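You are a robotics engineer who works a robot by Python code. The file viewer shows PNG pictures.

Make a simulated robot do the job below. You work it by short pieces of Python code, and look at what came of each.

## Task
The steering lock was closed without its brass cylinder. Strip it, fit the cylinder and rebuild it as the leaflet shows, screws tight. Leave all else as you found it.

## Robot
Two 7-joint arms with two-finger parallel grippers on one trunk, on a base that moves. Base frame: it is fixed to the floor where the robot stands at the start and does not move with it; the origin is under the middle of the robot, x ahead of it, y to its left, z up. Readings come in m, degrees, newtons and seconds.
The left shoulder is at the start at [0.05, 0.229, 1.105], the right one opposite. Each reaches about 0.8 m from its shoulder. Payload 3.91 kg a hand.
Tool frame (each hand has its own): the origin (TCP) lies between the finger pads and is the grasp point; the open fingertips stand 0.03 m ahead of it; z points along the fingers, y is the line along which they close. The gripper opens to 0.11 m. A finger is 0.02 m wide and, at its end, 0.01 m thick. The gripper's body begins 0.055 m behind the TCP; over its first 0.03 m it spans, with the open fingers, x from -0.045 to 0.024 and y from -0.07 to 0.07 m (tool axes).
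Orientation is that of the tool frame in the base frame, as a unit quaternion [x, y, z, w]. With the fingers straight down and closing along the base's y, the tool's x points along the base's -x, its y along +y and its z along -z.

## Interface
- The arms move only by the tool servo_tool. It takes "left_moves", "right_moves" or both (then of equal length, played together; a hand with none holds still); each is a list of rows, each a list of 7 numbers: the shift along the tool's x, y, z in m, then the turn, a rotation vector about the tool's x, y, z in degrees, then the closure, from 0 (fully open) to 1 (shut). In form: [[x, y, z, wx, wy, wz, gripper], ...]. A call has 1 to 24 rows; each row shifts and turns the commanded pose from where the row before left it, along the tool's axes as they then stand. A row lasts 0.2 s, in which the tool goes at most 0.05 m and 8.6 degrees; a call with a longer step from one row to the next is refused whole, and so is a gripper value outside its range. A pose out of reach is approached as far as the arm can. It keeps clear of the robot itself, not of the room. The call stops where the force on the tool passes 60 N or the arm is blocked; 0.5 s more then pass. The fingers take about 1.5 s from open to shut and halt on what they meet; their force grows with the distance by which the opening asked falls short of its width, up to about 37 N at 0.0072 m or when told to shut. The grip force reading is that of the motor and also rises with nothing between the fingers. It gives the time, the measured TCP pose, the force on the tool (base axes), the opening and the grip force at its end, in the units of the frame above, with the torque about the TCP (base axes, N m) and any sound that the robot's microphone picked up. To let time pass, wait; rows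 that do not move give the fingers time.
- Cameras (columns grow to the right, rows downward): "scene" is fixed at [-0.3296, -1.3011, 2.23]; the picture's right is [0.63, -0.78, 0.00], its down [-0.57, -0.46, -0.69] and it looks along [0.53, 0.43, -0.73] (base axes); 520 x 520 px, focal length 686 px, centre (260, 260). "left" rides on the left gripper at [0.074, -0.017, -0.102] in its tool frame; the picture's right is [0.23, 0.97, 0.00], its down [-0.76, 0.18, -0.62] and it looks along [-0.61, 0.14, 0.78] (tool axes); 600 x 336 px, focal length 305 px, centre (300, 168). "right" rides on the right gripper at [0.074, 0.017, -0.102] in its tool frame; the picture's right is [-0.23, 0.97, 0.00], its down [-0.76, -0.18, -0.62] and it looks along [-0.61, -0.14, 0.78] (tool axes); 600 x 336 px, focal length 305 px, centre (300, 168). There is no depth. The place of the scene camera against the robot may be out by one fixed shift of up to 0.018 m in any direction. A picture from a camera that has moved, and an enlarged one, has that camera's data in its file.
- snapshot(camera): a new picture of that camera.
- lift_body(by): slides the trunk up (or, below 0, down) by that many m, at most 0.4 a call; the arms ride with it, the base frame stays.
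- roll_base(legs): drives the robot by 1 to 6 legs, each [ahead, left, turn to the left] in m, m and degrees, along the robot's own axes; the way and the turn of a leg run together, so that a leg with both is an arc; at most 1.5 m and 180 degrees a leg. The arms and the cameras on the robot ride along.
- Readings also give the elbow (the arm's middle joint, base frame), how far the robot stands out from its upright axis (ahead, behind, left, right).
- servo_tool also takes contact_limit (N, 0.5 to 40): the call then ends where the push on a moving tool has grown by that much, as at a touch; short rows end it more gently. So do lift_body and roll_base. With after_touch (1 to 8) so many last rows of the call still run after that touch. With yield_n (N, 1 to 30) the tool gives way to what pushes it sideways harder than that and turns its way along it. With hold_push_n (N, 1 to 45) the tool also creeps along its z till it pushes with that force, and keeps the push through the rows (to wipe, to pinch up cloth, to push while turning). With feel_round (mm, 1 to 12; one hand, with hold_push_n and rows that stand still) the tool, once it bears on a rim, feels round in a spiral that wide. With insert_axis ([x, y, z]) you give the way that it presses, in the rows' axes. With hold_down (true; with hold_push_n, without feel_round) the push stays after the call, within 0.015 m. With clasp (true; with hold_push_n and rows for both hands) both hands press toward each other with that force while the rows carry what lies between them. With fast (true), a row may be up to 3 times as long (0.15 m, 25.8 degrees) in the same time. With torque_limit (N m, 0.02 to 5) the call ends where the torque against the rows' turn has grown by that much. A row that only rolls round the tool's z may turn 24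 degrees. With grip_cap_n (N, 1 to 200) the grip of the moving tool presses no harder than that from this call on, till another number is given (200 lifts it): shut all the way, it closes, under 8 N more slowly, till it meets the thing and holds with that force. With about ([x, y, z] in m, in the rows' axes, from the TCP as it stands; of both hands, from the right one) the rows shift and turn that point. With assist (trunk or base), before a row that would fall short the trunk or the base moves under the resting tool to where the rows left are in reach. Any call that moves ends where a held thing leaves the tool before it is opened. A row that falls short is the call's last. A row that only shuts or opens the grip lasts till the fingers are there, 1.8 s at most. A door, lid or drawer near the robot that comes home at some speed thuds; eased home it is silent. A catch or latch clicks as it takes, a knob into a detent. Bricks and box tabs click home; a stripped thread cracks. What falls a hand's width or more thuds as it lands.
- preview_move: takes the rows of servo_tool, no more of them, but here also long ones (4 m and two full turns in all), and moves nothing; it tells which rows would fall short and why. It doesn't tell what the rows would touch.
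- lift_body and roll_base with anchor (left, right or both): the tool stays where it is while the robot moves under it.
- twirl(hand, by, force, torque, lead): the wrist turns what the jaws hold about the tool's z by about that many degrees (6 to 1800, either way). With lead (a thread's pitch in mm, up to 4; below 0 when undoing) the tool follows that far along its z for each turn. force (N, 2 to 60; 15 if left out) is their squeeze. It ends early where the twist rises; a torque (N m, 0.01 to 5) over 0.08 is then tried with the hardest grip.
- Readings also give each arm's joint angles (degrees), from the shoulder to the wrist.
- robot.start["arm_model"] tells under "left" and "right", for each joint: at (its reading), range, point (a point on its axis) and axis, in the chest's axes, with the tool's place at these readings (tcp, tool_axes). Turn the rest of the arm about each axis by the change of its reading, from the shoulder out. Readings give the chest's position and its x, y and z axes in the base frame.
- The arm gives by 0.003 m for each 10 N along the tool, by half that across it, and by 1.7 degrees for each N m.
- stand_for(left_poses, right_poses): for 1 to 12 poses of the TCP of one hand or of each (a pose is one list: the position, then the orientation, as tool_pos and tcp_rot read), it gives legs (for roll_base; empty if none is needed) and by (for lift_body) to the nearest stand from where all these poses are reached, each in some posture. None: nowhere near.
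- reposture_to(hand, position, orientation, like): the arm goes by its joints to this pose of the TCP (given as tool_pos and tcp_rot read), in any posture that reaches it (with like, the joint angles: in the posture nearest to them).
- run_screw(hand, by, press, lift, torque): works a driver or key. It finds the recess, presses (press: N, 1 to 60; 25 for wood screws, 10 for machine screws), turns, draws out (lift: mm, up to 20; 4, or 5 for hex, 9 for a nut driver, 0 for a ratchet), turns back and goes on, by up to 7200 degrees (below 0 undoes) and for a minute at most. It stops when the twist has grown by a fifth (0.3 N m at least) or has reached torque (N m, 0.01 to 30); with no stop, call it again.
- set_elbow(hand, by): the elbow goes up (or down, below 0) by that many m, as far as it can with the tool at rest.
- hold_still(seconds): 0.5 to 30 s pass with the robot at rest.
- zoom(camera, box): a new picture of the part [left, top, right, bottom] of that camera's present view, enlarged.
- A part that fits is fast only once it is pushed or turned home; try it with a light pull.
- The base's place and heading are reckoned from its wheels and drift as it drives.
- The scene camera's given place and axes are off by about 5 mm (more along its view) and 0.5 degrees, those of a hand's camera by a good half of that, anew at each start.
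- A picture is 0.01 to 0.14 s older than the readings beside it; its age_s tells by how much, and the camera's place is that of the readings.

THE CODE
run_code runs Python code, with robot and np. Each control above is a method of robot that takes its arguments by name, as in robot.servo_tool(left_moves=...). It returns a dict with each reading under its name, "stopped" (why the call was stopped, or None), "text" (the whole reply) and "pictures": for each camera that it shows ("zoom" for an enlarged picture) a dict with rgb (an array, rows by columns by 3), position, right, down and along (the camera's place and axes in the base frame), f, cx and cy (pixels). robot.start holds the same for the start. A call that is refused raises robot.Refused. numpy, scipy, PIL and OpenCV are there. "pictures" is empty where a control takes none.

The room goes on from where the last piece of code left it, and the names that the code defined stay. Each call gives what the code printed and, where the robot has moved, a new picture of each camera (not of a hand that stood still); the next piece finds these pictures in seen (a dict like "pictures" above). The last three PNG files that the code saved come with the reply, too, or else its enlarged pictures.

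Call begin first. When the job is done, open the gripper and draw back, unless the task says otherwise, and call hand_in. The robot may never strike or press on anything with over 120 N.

Request:
begin()

```text
The code runs in /workdir/runs/start0.
time_s: 0.0
left_tool_pos: [0.3504, -0.0384, 1.0104]
left_tcp_rot: [0.001, 1.0, 0.001, 0.0]
left_force: [0.6, 0.7, 0.0]
left_moment: [0.0, 0.0, -0.01]
left_opening: 0.1101
left_gripper_force: 0.0
left_joint angles: [95.8, 8.5, -78.3, 102.3, -81.6, 101.0, -84.7]
left_elbow: [0.3582, 0.2558, 1.1411]
right_tool_pos: [0.3613, -0.4231, 1.0037]
right_tcp_rot: [0.0, 1.0, 0.0, 0.0]
right_force: [-0.4, -0.5, 0.8]
right_moment: [0.0, 0.0, 0.05]
right_opening: 0.11
right_gripper_force: 0.1
right_joint angles: [-5.9, 106.2, 11.5, 111.4, 107.0, -89.0, 23.7]
right_elbow: [0.0817, -0.5266, 1.1926]
trunk travel left (down, up): [-0.325, 0.178]
robot x, y, heading: [-0.0024, -0.0013, 0.0]
stands out: [0.414, 0.295, 0.31, 0.593]
chest position: [-0.0005, -0.0007, 1.1051]
chest axes: [[1.0, 0.0, 0.0], [0.0, 1.0, 0.0], [0.0, 0.0, 1.0]]
at 0 s; pictures: scene, right, left
```

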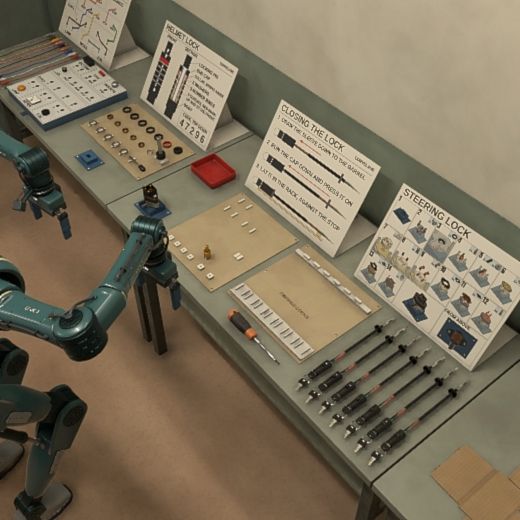

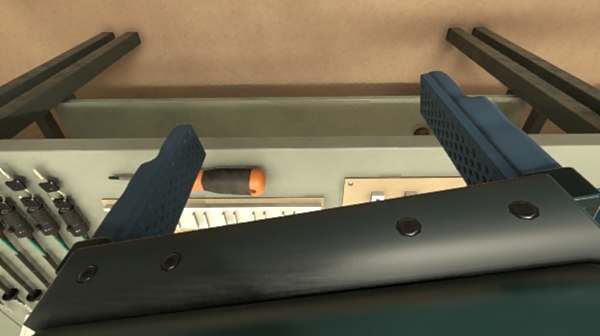

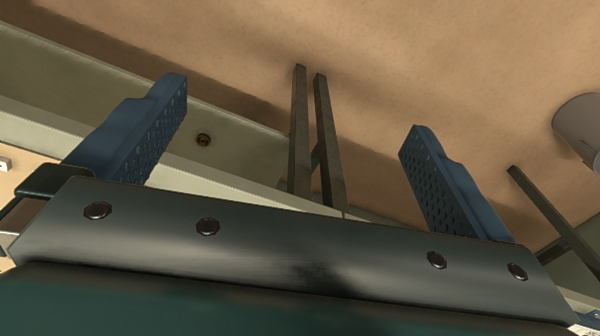

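```python
import numpy as np
from PIL import Image
def Z(cam, box, name):
    r = robot.zoom(camera=cam, box=box)
    p = r['pictures']['zoom']
    Image.fromarray(p['rgb']).save(name)
    return p
p=Z('scene',[350,175,520,375],'z1.png')
print(p['rgb'].shape, {k:v for k,v in p.items() if k!='rgb'})
p=Z('scene',[110,140,310,320],'z2.png')
p=Z('scene',[235,90,390,265],'z3.png')
print(robot.start.keys())
print(robot.start['arm_model'])
```

```text
(520, 520, 3) {'position': array([-0.3296, -1.3011,  2.23  ]), 'right': array([ 0.6305, -0.7762,  0.    ]), 'down': array([-0.5655, -0.4594, -0.685 ]), 'along': array([ 0.5317,  0.4319, -0.7285]), 'f': 1783.5, 'cx': -156.0, 'cy': 221.0, 'age_s': 0.046}
dict_keys(['stopped', 'text', 'time_s', 'left_tool_pos', 'left_tcp_rot', 'left_force', 'left_moment', 'left_opening', 'left_gripper_force', 'left_joint angles', 'left_elbow', 'right_tool_pos', 'right_tcp_rot', 'right_force', 'right_moment', 'right_opening', 'right_gripper_force', 'right_joint angles', 'right_elbow', 'trunk travel left (down, up)', 'robot x, y, heading', 'stands out', 'chest position', 'chest axes', 'pictures', 'arm_model'])
{'left': {'at': [95.78, 8.5, -78.26, 102.35, -81.58, 101.0, -84.73], 'range': [[-66.0, 170.0], [-23.0, 147.0], [-147.0, 147.0], [2.0, 144.0], [-164.0, 164.0], [-115.0, 115.0], [-172.0, 172.0]], 'point': [[0.05, 0.1646, 0.0], [0.05, 0.229, 0.0], [0.1415, 0.2427, 0.0093], [0.3575, 0.2554, 0.0352], [0.3686, 0.1603, 0.0564], [0.3503, -0.0391, 0.0953], [0.3503, -0.0391, 0.0403]], 'axis': [[0.0, -1.0, 0.0], [-0.1007, 0.0, 0.9949], [-0.984, -0.1477, -0.0996], [0.1286, -0.2013, -0.9711], [0.0899, 0.9775, -0.1907], [0.9958, -0.0916, 0.0], [0.0, -0.0001, 1.0]], 'slides': [False, False, False, False, False, False, False], 'tcp': [0.3503, -0.0391, -0.0947],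 'tool_axes': [[-1.0, -0.0003, 0.0], [-0.0003, 1.0, 0.0001], [0.0, 0.0001, -1.0]]}, 'right': {'at': [-5.89, 106.23, 11.54, 111.4, 106.96, -89.01, 23.75], 'range': [[-66.0, 170.0], [-23.0, 147.0], [-147.0, 147.0], [2.0, 144.0], [-164.0, 164.0], [-115.0, 115.0], [-172.0, 172.0]], 'point': [[0.05, -0.1646, 0.0], [0.05, -0.229, 0.0], [0.0527, -0.3183, 0.0259], [0.0788, -0.5255, 0.088], [0.1744, -0.5044, 0.0922], [0.3612, -0.4223, 0.0887], [0.3612, -0.4223, 0.0337]], 'axis': [[0.0, -1.0, 0.0], [-0.9947, 0.0, 0.1027], [0.0287, -0.9601, 0.278], [-0.1024, 0.2739, 0.9563], [0.9153, 0.4024, -0.0173], [0.4024, -0.9155, 0.0001], [0.0, -0.0001, -1.0]], 'slides': [False, False, False, False, False, False, False], 'tcp': [0.3612, -0.4223, -0.1013], 'tool_axes': [[-1.0, 0.0003, 0.0], [0.0003, 1.0, -0.0001], [0.0, -0.0001, -1.0]]}}
at 0 s; pictures: z1.png, z2.png, z3.png
```

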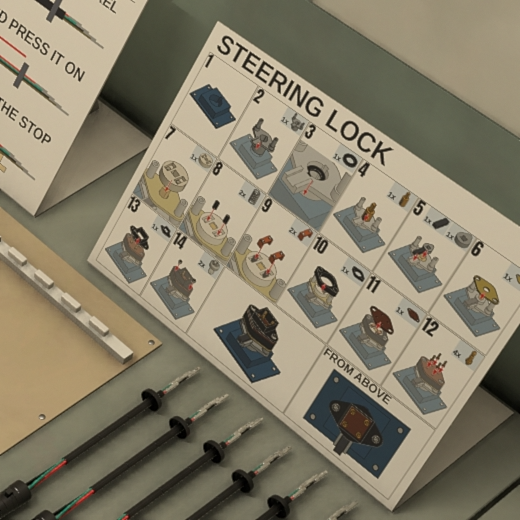

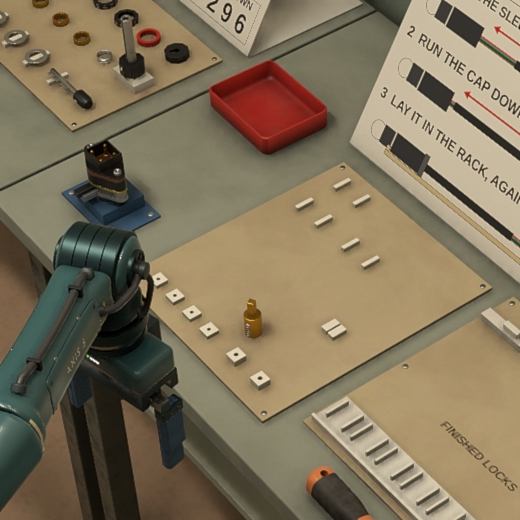

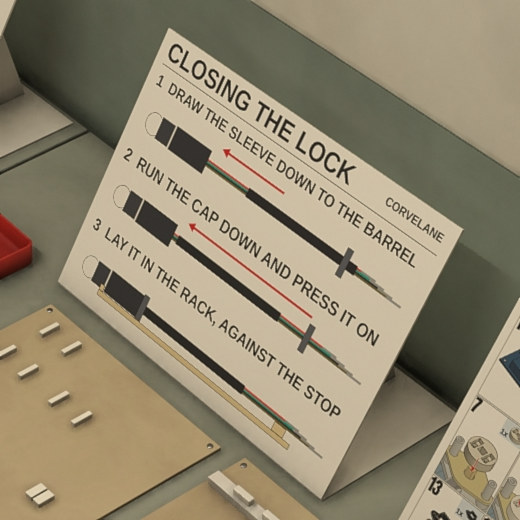

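```python
def Z(cam, box, name, up=1):
    r = robot.zoom(camera=cam, box=box)
    p = r['pictures']['zoom']
    im=Image.fromarray(p['rgb'])
    if up!=1: im=im.resize((int(im.width*up),int(im.height*up)),Image.LANCZOS)
    im.save(name)
    return p
p=Z('scene',[385,190,455,260],'z1.png',2)
p=Z('scene',[435,220,505,290],'z2.png',2)
p=Z('scene',[360,225,430,295],'z3.png',2)
```

```text
at 0 s; pictures: z1.png, z2.png, z3.png
```

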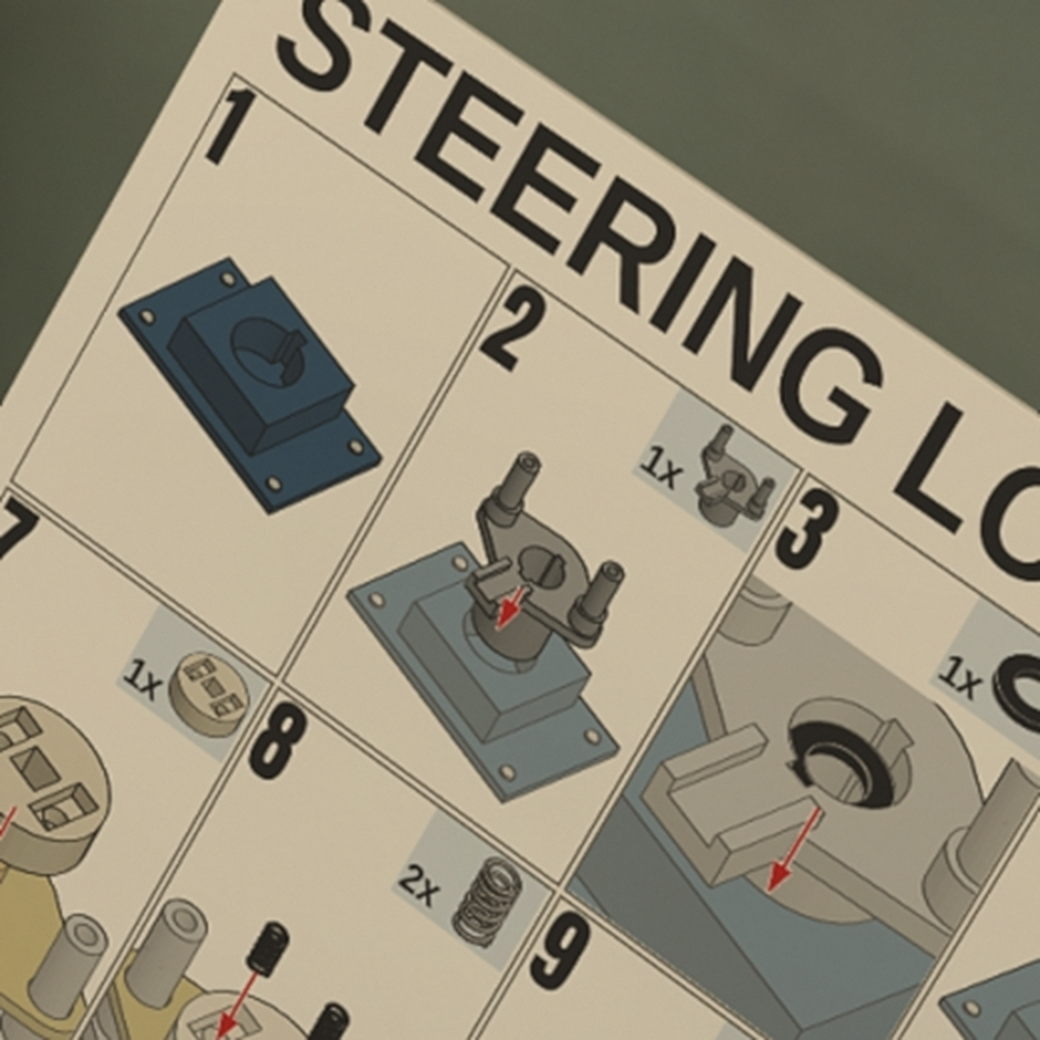

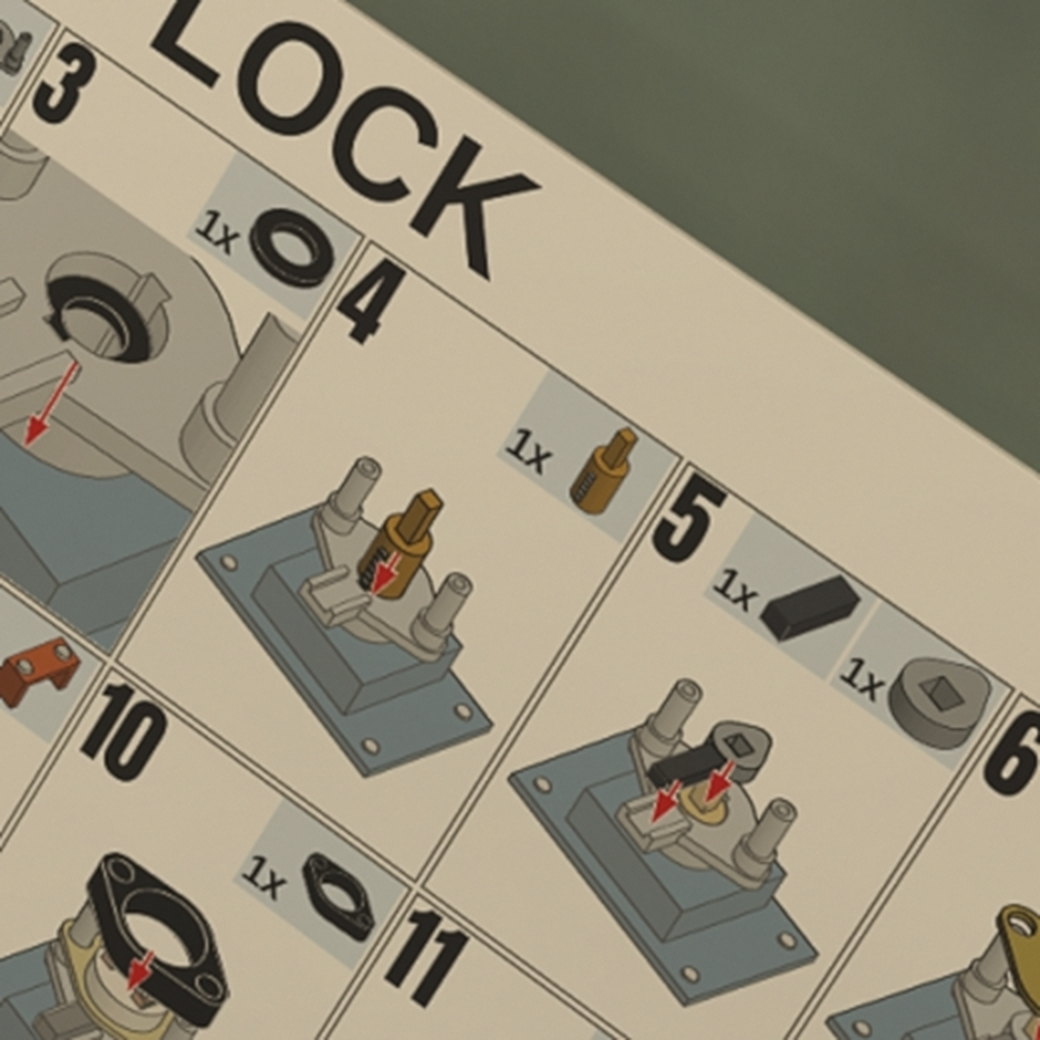

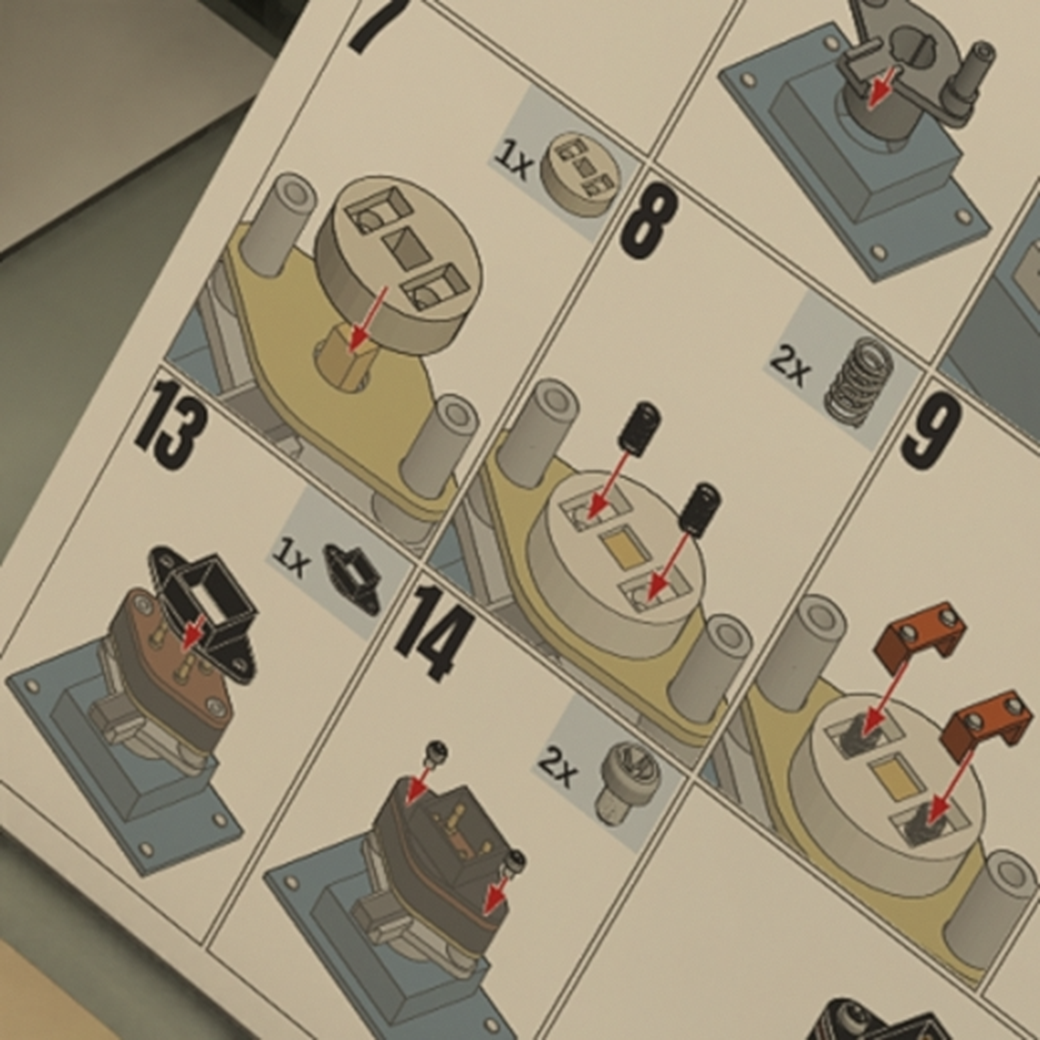

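```python
p=Z('scene',[460,250,520,310],'z1.png',2)
p=Z('scene',[430,270,500,340],'z2.png',2)
p=Z('scene',[400,285,485,370],'z3.png',2)
```

```text
at 0 s; pictures: z1.png, z2.png, z3.png
```

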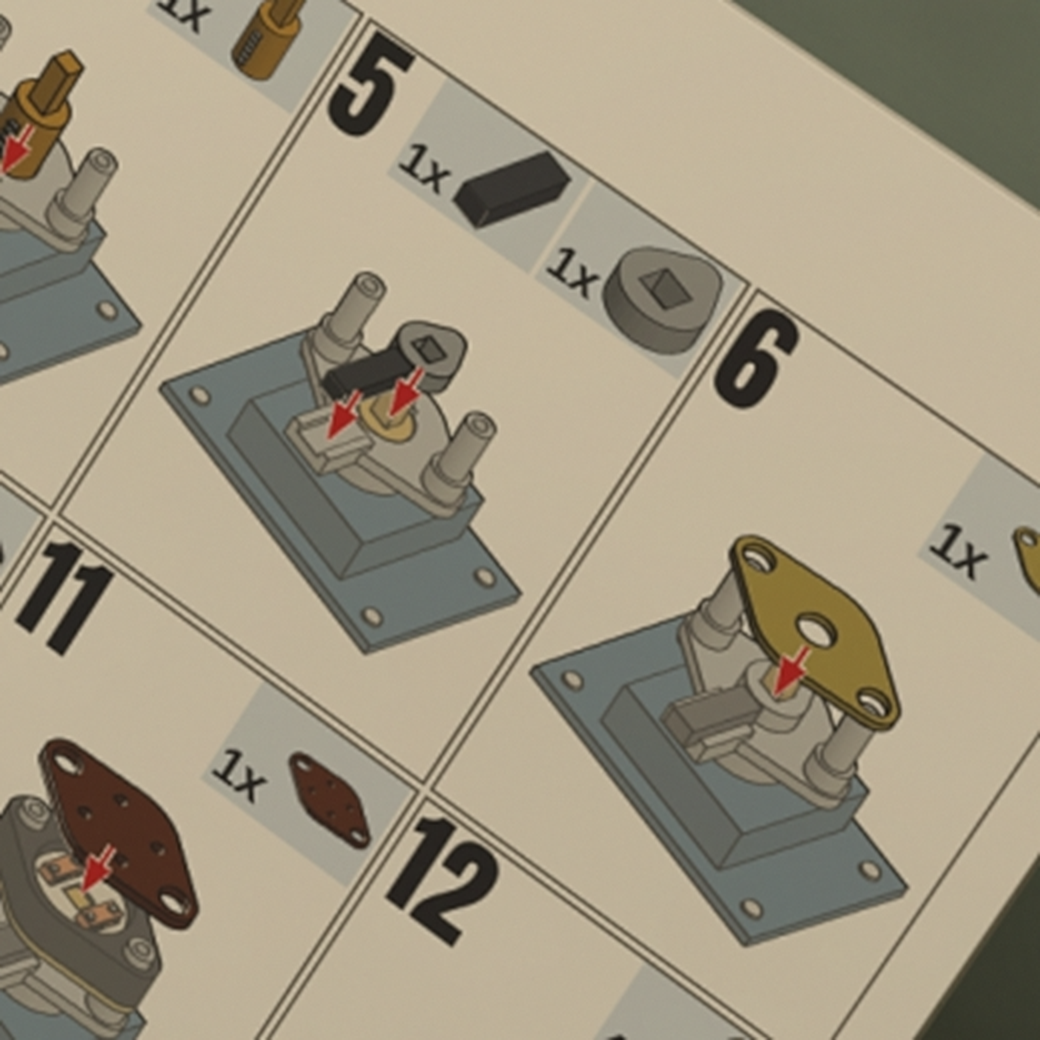

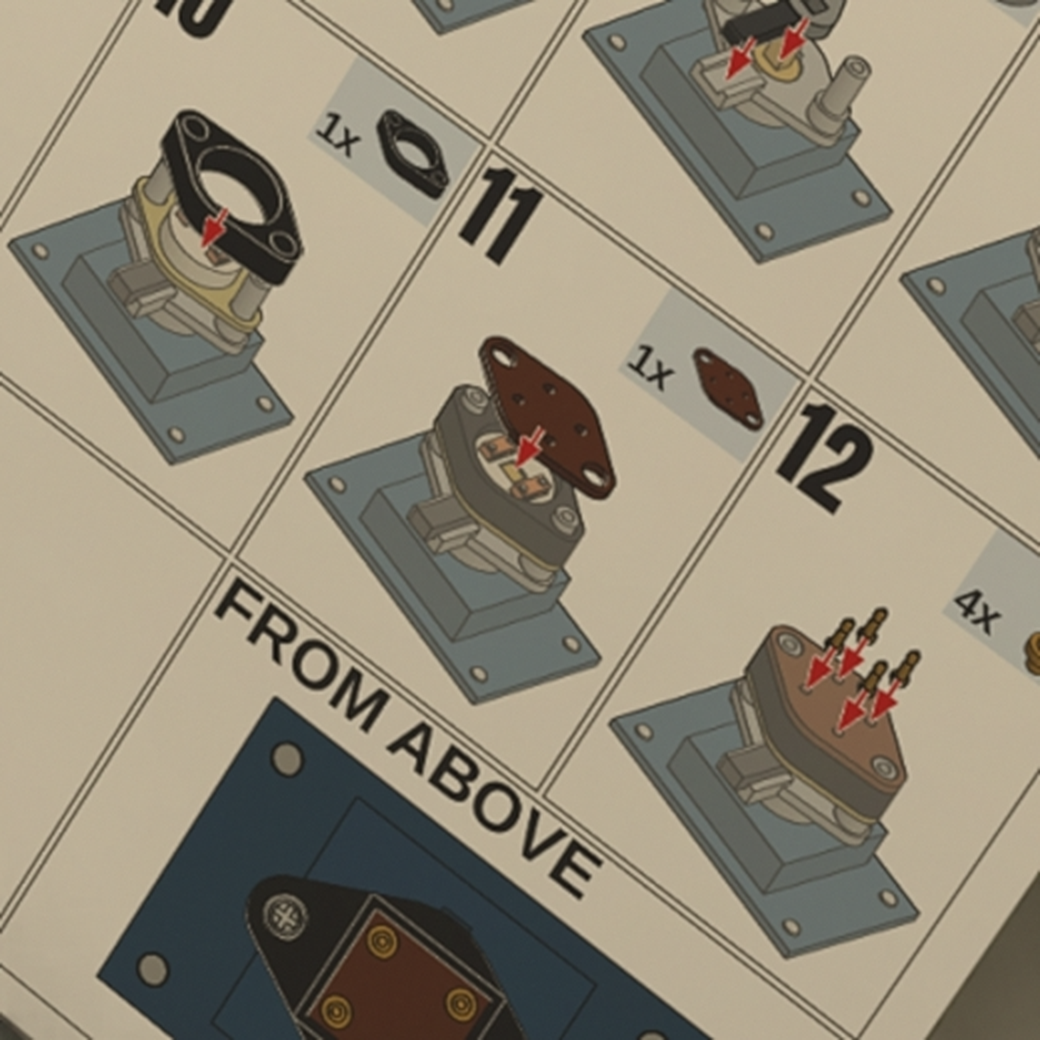

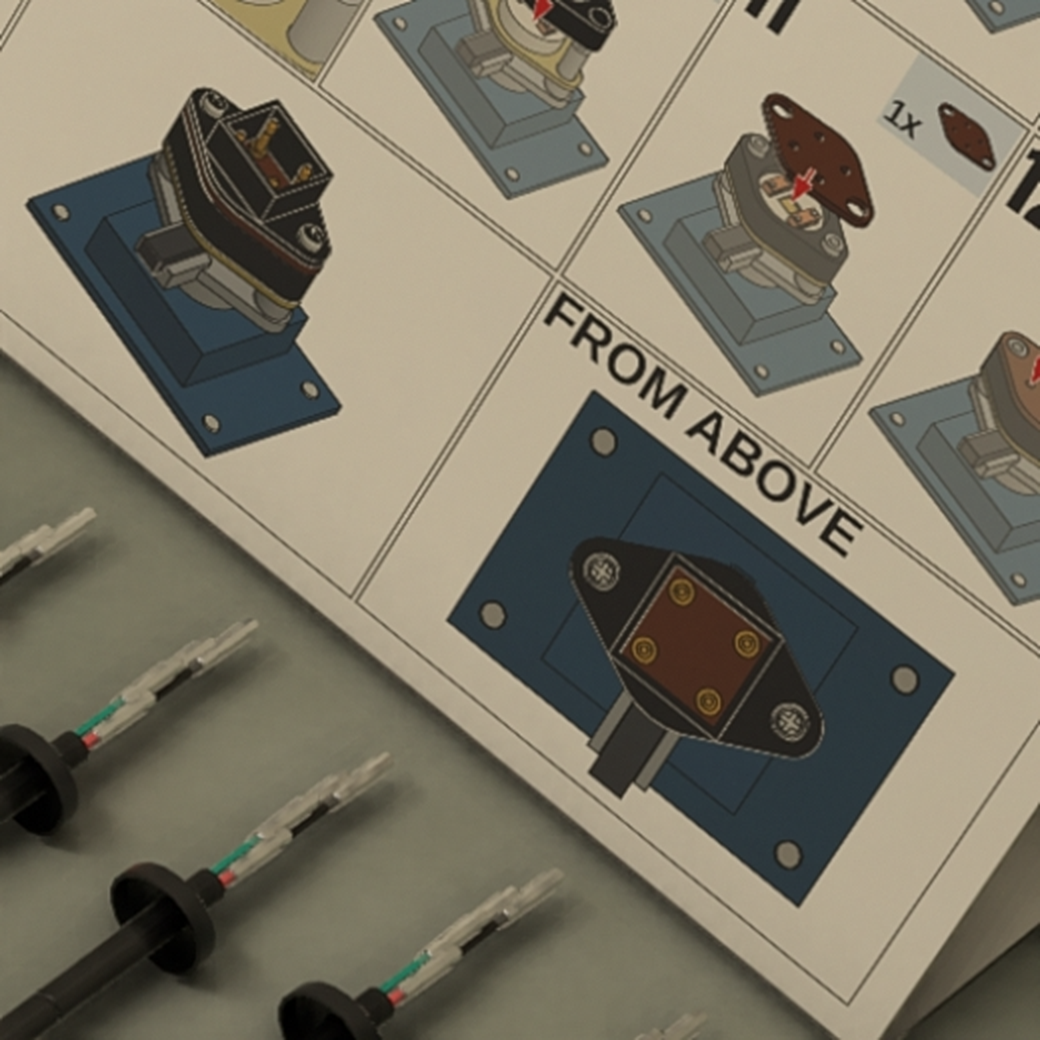

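```python
p=Z('scene',[125,175,180,230],'z1.png',2)
p=Z('scene',[165,225,245,305],'z2.png',2)
p=Z('scene',[215,295,295,375],'z3.png',2)
```

```text
at 0 s; pictures: z1.png, z2.png, z3.png
```

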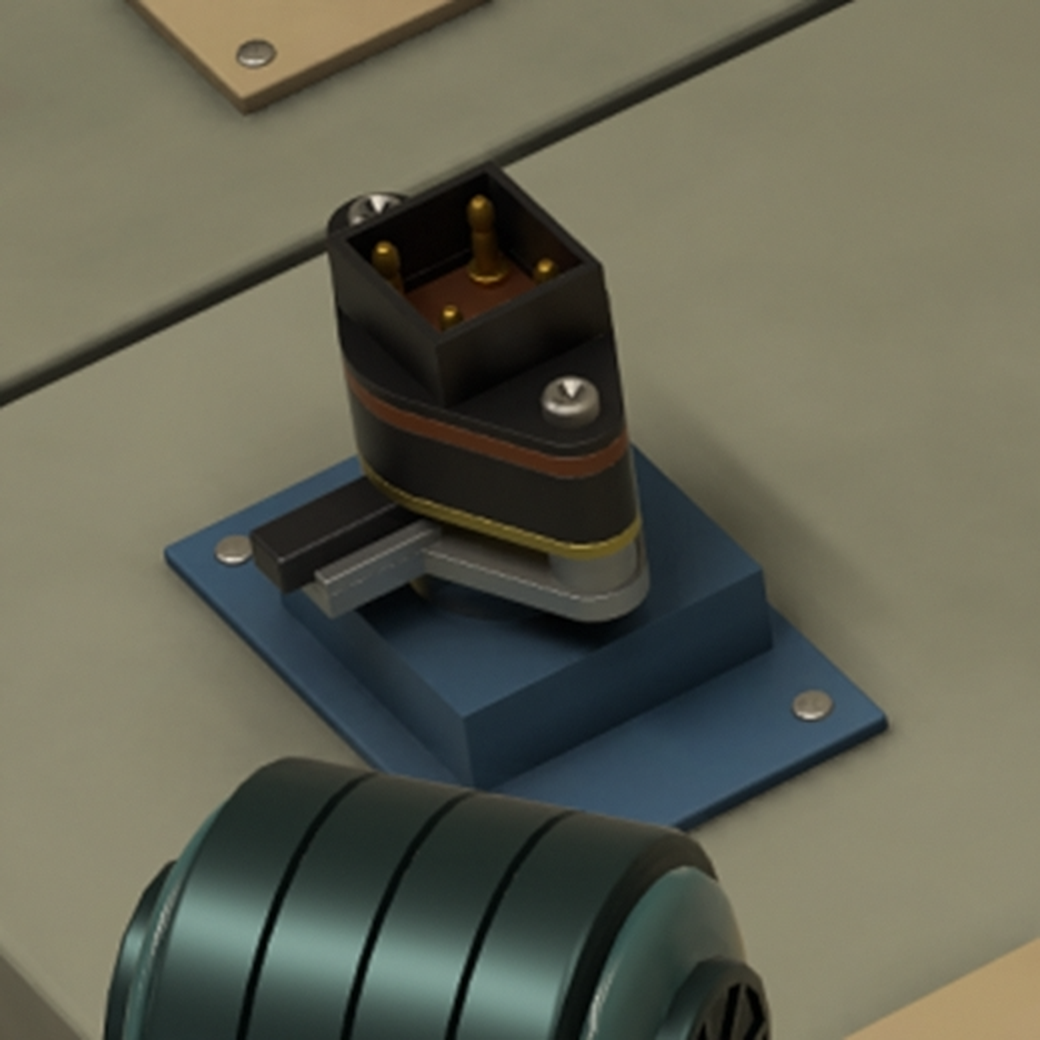

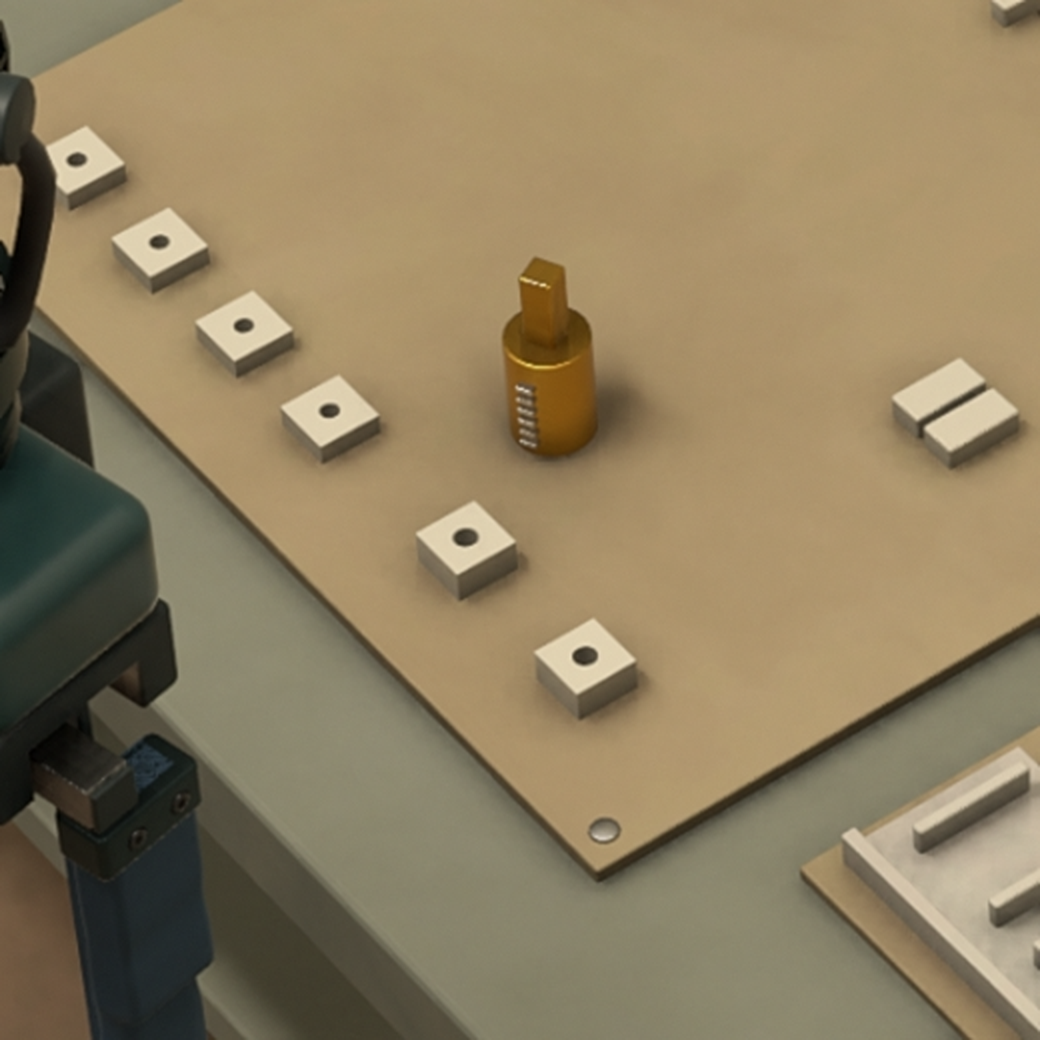

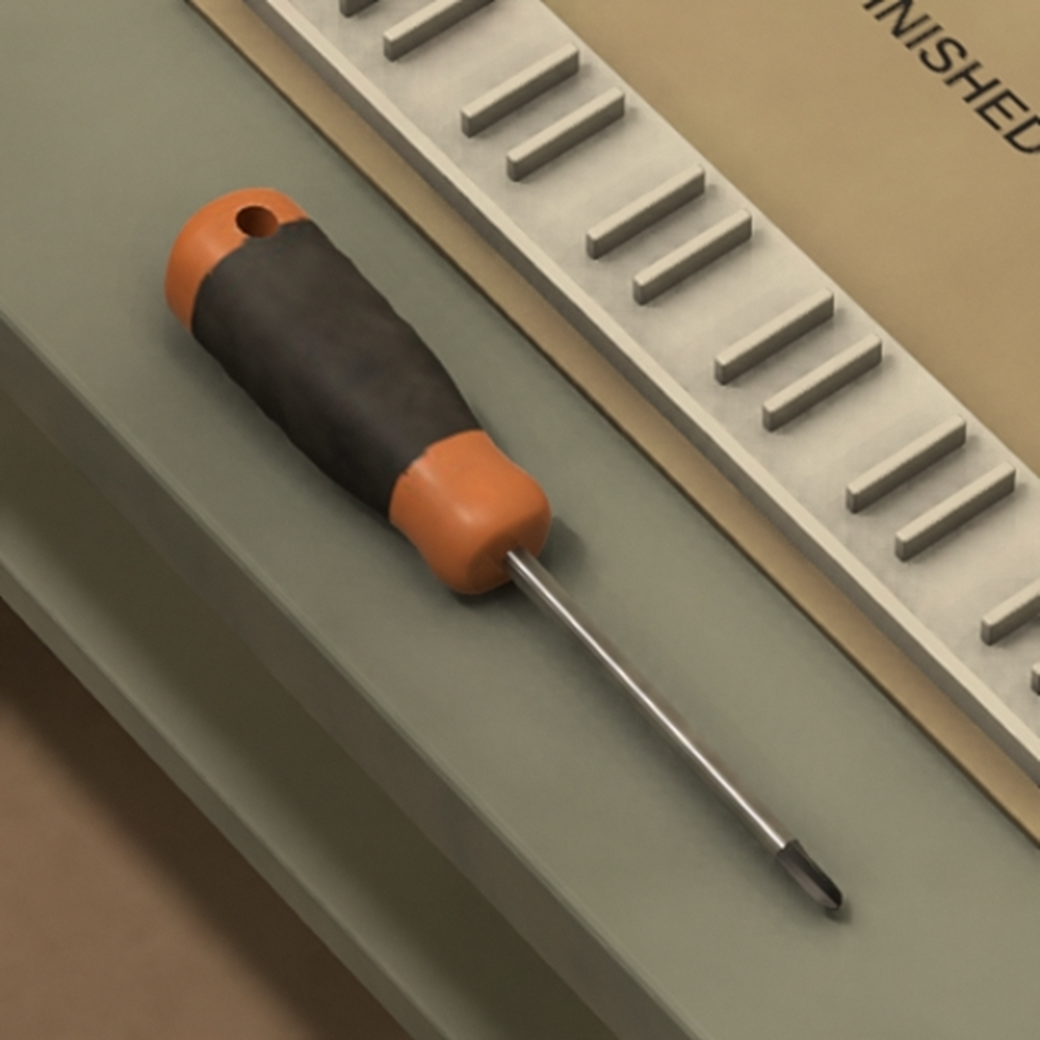

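```python
import time, cv2
from scipy.spatial.transform import Rotation as Rot
S0=robot.start['pictures']['scene']
def ray(p,u,v):
    d=np.array(p['along'])+np.array(p['right'])*(u-p['cx'])/p['f']+np.array(p['down'])*(v-p['cy'])/p['f']
    return np.array(p['position'],float), d/np.linalg.norm(d)
def onz(p,u,v,z):
    o,d=ray(p,u,v); return o+d*(z-o[2])/d[2]
def proj(p,X):
    X=np.asarray(X,float)-np.array(p['position'])
    w=X@np.array(p['along'])
    return np.stack([p['cx']+p['f']*(X@np.array(p['right']))/w, p['cy']+p['f']*(X@np.array(p['down']))/w],-1)
def tri(obs):
    A=np.zeros((3,3));b=np.zeros(3)
    for p,u,v in obs:
        o,d=ray(p,u,v);M=np.eye(3)-np.outer(d,d);A+=M;b+=M@o
    X=np.linalg.solve(A,b)
    res=[np.linalg.norm(np.cross(X-ray(p,u,v)[0],ray(p,u,v)[1])) for p,u,v in obs]
    return X,np.round(res,4)
np.set_printoptions(precision=4,suppress=True,linewidth=160)
R0=robot.start['pictures']['right']
print({k:v for k,v in R0.items() if k!='rgb'})
# screwdriver tip; mat corner screw
print(tri([(S0,215+838/13,295+905/13),(R0,109,177)]))
print(tri([(S0,165+604/13,225+830/13),(R0,350,184)]))
for z in [0.75,0.8,0.85]:
    print(z,onz(S0,153,210,z),onz(S0,207,259,z),onz(S0,213,171,z))
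p=Z('scene',[165,180,310,300],'z1.png',2)
p=Z('right',[80,130,300,260],'z2.png',2)
p=Z('left',[150,90,250,190],'z3.png',2)
```

```text
{'position': array([ 0.2884, -0.404 ,  1.1067]), 'right': array([0.2271, 0.9739, 0.0003]), 'down': array([ 0.761 , -0.1777,  0.6239]), 'along': array([ 0.6077, -0.1415, -0.7815]), 'f': 305.1, 'cx': 300.0, 'cy': 168.0, 'age_s': 0.042}
(array([ 0.4798, -0.7123,  0.7919]), array([0.0083, 0.0083]))
(array([ 0.5631, -0.4043,  0.7907]), array([0.0113, 0.0113]))
0.75 [ 0.7055 -0.022   0.75  ] [ 0.6546 -0.2991  0.75  ] [ 0.9705 -0.0408  0.75  ]
0.8 [ 0.6705 -0.0652  0.8   ] [ 0.6214 -0.333   0.8   ] [ 0.9266 -0.0834  0.8   ]
0.85 [ 0.6355 -0.1084  0.85  ] [ 0.5881 -0.3668  0.85  ] [ 0.8826 -0.126   0.85  ]
at 0 s; pictures: z1.png, z2.png, z3.png
```

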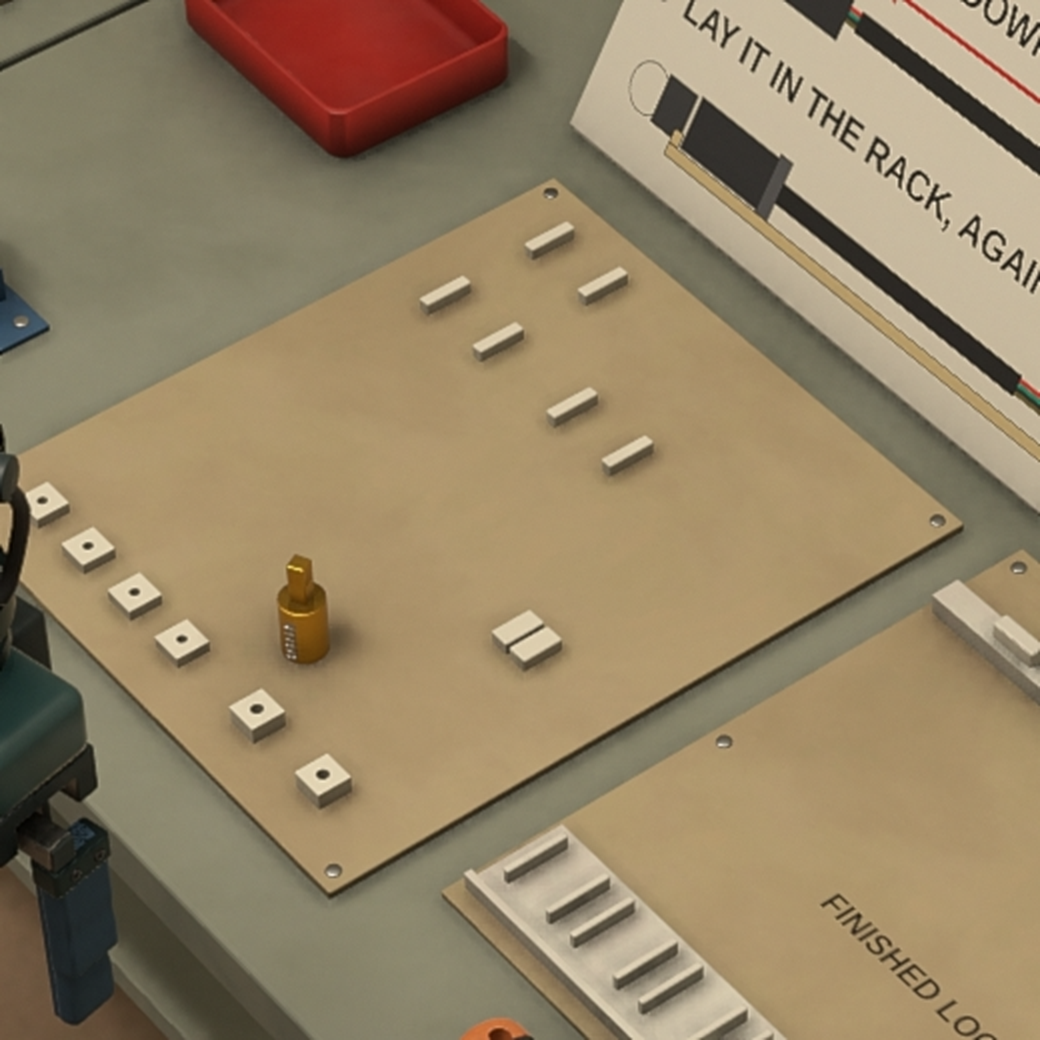

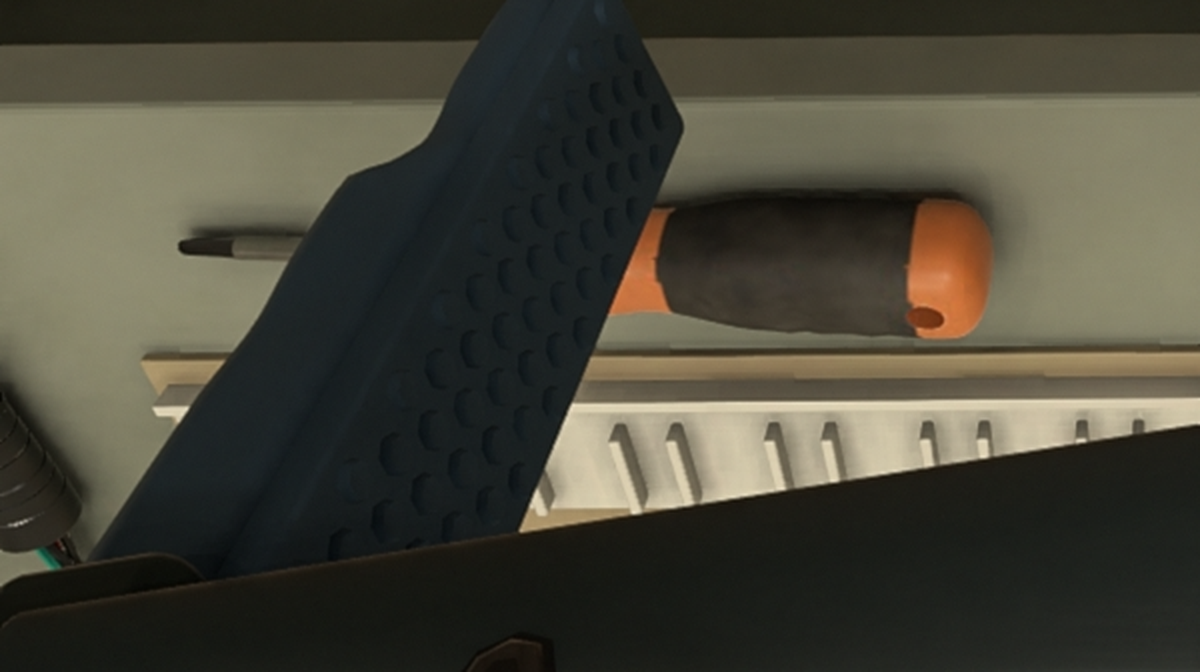

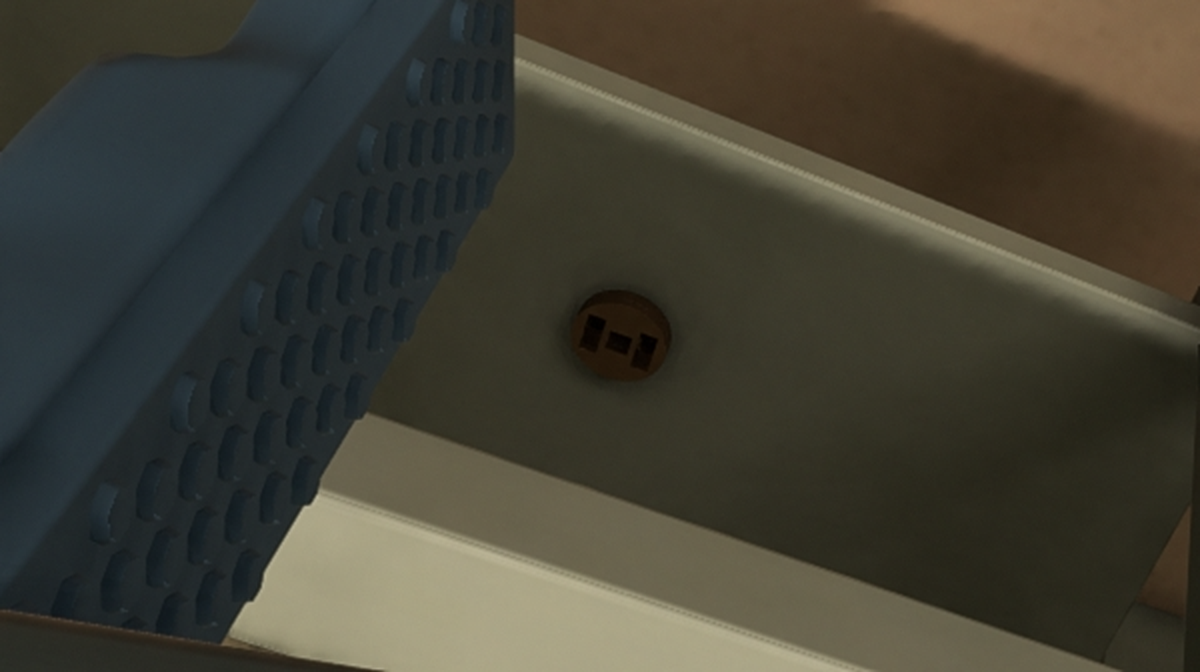

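```python
def Z(cam, box, name=None, up=1):
    r = robot.zoom(camera=cam, box=[int(round(b)) for b in box])
    p = dict(r['pictures']['zoom'])
    im=Image.fromarray(p['rgb'])
    if up!=1:
        im=im.resize((int(im.width*up),int(im.height*up)),Image.LANCZOS)
        p['rgb']=np.array(im); p['f']=p['f']*up; p['cx']=p['cx']*up; p['cy']=p['cy']*up
    if name: im.save(name)
    return p
p=Z('scene',[165,180,310,300],None,2)
pts=dict(c1=(330,893),c2=(962,523),c3=(555,179),cyl=(305,650),s1=(323,775),s2=(256,709),p1=(181,639),p4=(42,500),slit=(527,638),r1=(445,292),r2=(498,339),r3=(572,404),r4=(627,452),r5=(549,238),r6=(603,283))
W={k:onz(p,*v,0.80) for k,v in pts.items()}
for k in W: print(k,W[k])
d=W['c2']-W['c1'];print(np.degrees(np.arctan2(d[1],d[0])),np.linalg.norm(d))
d=W['c3']-W['c2'];print(np.degrees(np.arctan2(d[1],d[0])),np.linalg.norm(d))
print(onz(S0,108,208,.8),onz(S0,368,483,.8))
p=Z('scene',[0,280,240,520],'z1.png',2)
p=Z('scene',[60,130,260,330],'z2.png',2)
```

```text
c1 [ 0.5359 -0.425   0.8   ]
c2 [ 0.848  -0.4928  0.8   ]
c3 [ 0.906  -0.2258  0.8   ]
cyl [ 0.6249 -0.3318  0.8   ]
s1 [ 0.5794 -0.3824  0.8   ]
s2 [ 0.5888 -0.3383  0.8   ]
p1 [ 0.598  -0.2892  0.8   ]
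p4 [ 0.6198 -0.1907  0.8   ]
slit [ 0.6859 -0.3964  0.8   ]
r1 [ 0.82   -0.2365  0.8   ]
r2 [ 0.8119 -0.2733  0.8   ]
r3 [ 0.8012 -0.3234  0.8   ]
r4 [ 0.7935 -0.3597  0.8   ]
r5 [ 0.8747 -0.2488  0.8   ]
r6 [ 0.8672 -0.2855  0.8   ]
-12.253623411997093 0.31930955077281237
77.7377925932628 0.2731782374083898
[0.5895 0.0489 0.8   ] [ 0.3426 -1.06    0.8   ]
at 0 s; pictures: z1.png, z2.png
```

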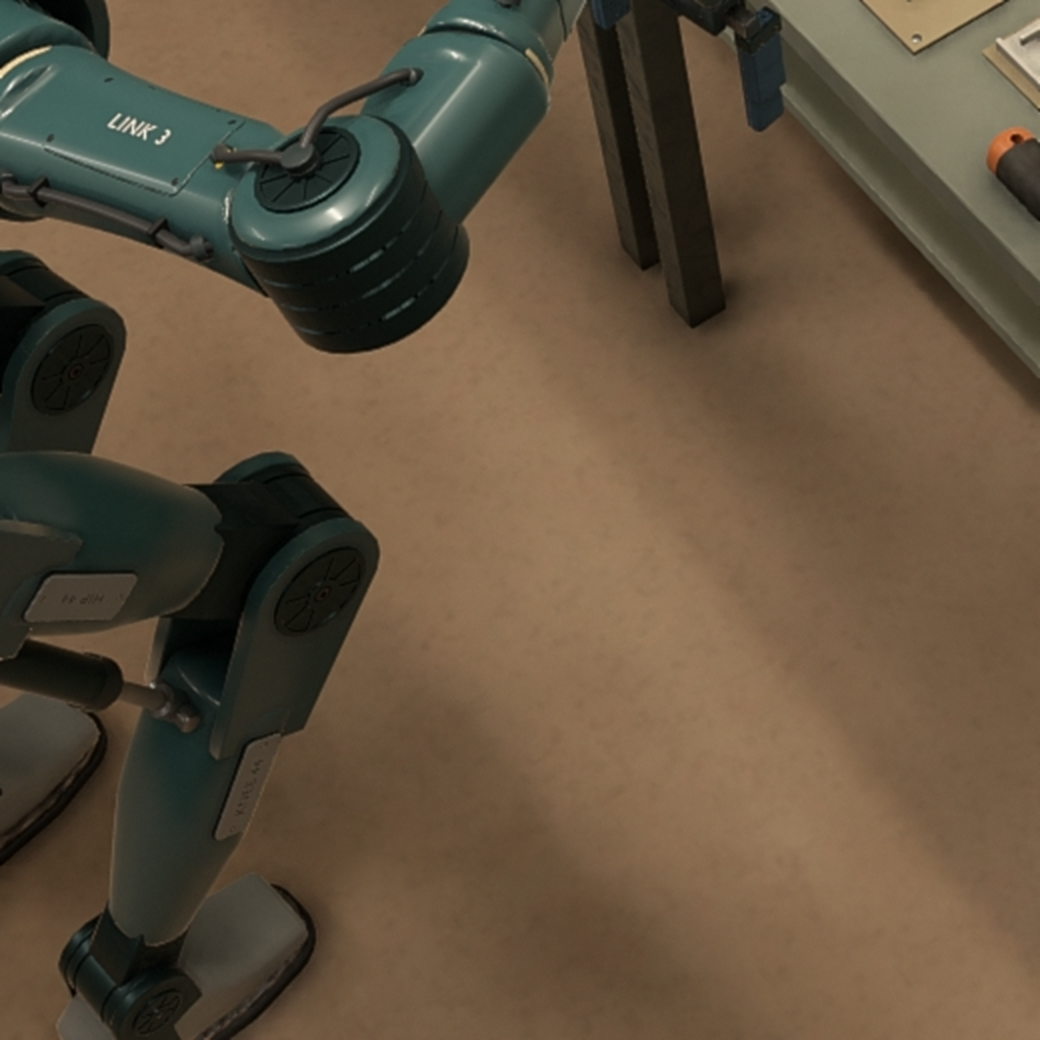

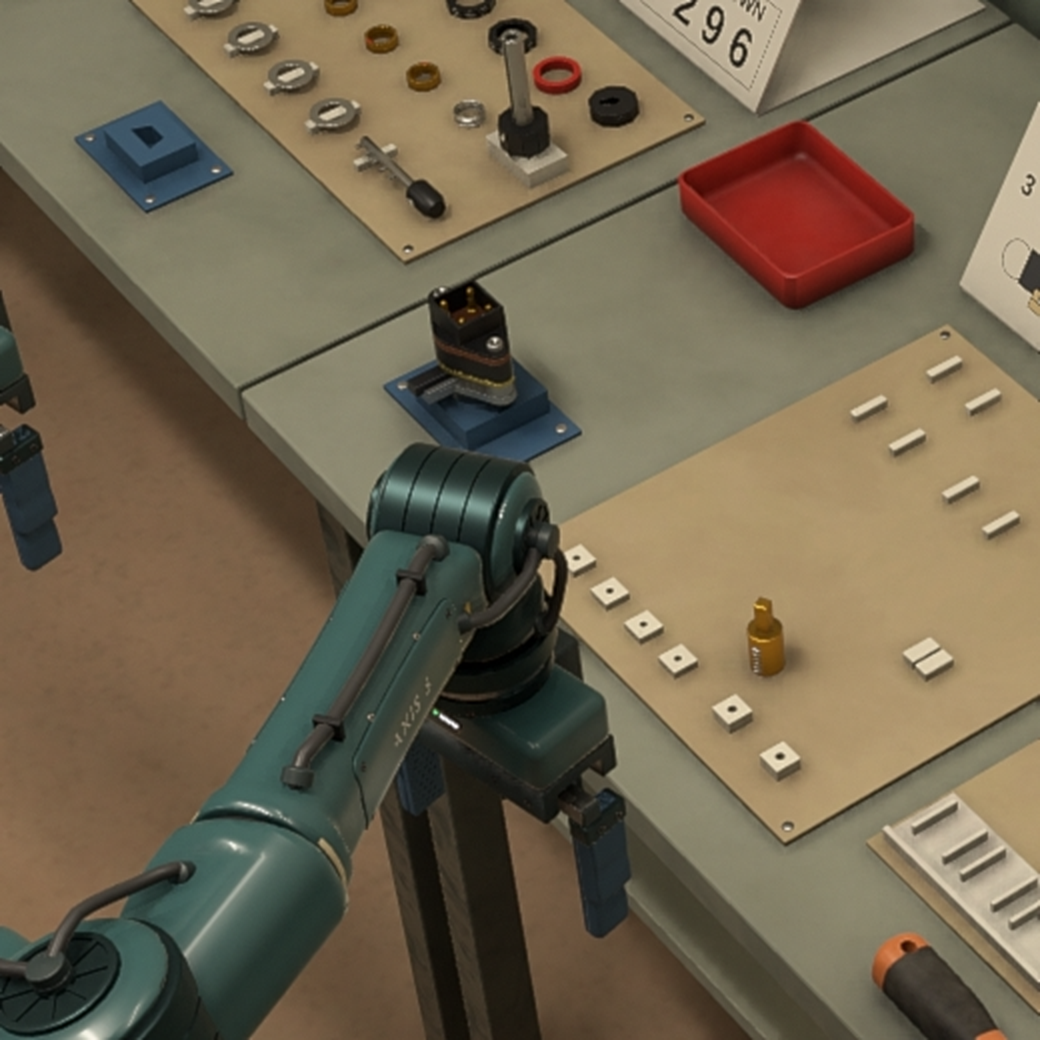

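```python
for z in (0.35,0.45,0.55): print('knee',onz(p if False else S0,380/4.333,280+550/4.333,z))
print('toe',onz(S0,315/4.333,280+930/4.333,0.02))
TH=np.radians(-12.3)
U=np.array([np.cos(TH),np.sin(TH),0]);V=np.array([-np.sin(TH),np.cos(TH),0]);Zv=np.array([0,0,1.])
B=np.stack([U,V,Zv],1)
def toB(x): return B.T@np.asarray(x,float)
def frB(x): return B@np.asarray(x,float)
for k in W: print(k,toB(W[k]))
print('lock',toB(onz(S0,153,210,.8)))
print('sd handle end',toB(onz(S0,215+230/13,295+230/13,.815)),'tip',toB(onz(S0,215+838/13,295+905/13,.803)))
print('bench leg',toB(onz(S0,690/4.333,280+325/4.333,0)))
```

```text
knee [ 0.2122 -0.166   0.35  ]
knee [ 0.1834 -0.2263  0.45  ]
knee [ 0.1545 -0.2867  0.55  ]
toe [ 0.0517 -0.1839  0.02  ]
c1 [ 0.6142 -0.3011  0.8   ]
c2 [ 0.9335 -0.3008  0.8   ]
c3 [ 0.9333 -0.0277  0.8   ]
cyl [ 0.6812 -0.1911  0.8   ]
s1 [ 0.6475 -0.2502  0.8   ]
s2 [ 0.6473 -0.2051  0.8   ]
p1 [ 0.6459 -0.1551  0.8   ]
p4 [ 0.6462 -0.0543  0.8   ]
slit [ 0.7546 -0.2412  0.8   ]
r1 [ 0.8516 -0.0563  0.8   ]
r2 [ 0.8515 -0.0941  0.8   ]
r3 [ 0.8517 -0.1453  0.8   ]
r4 [ 0.8519 -0.1824  0.8   ]
r5 [ 0.9076 -0.0567  0.8   ]
r6 [ 0.9081 -0.0942  0.8   ]
lock [0.669  0.0791 0.8   ]
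sd handle end [ 0.6099 -0.406   0.815 ] tip [ 0.6067 -0.6035  0.803 ]
bench leg [0.6316 0.1429 0.    ]
at 0 s; pictures: none, as the robot has not moved
```

```python
r=robot.roll_base(legs=[[0,0,-12.3],[0.28,-0.01,0]])
print(r['text'])
```

```text
time_s: 3.0
left_tool_pos: [0.6085, -0.1803, 1.0099]
left_tcp_rot: [0.103, 0.995, 0.0, 0.0]
left_force: [-0.1, 0.1, 0.3]
left_moment: [0.02, 0.02, -0.02]
left_opening: 0.1101
left_gripper_force: 0.0
left_joint angles: [95.8, 8.5, -78.3, 102.4, -81.6, 101.0, -84.7]
left_elbow: [0.6783, 0.1096, 1.1414]
right_tool_pos: [0.5397, -0.556, 1.0021]
right_tcp_rot: [0.104, 0.995, 0.0, 0.0]
right_force: [0.4, 0.2, 0.6]
right_moment: [0.01, 0.01, 0.01]
right_opening: 0.11
right_gripper_force: 0.0
right_joint angles: [-5.9, 106.2, 11.5, 111.4, 107.0, -89.0, 23.8]
right_elbow: [0.2423, -0.5999, 1.1935]
trunk travel left (down, up): [-0.325, 0.178]
robot x, y, heading: [0.2714, -0.0674, -12.0]
stands out: [0.414, 0.295, 0.31, 0.593]
chest position: [0.2742, -0.0695, 1.1042]
chest axes: [[0.9783, -0.2072, -0.0002], [0.2072, 0.9783, 0.0001], [0.0002, -0.0001, 1.0]]
at 3 s; pictures: scene, right, left
```

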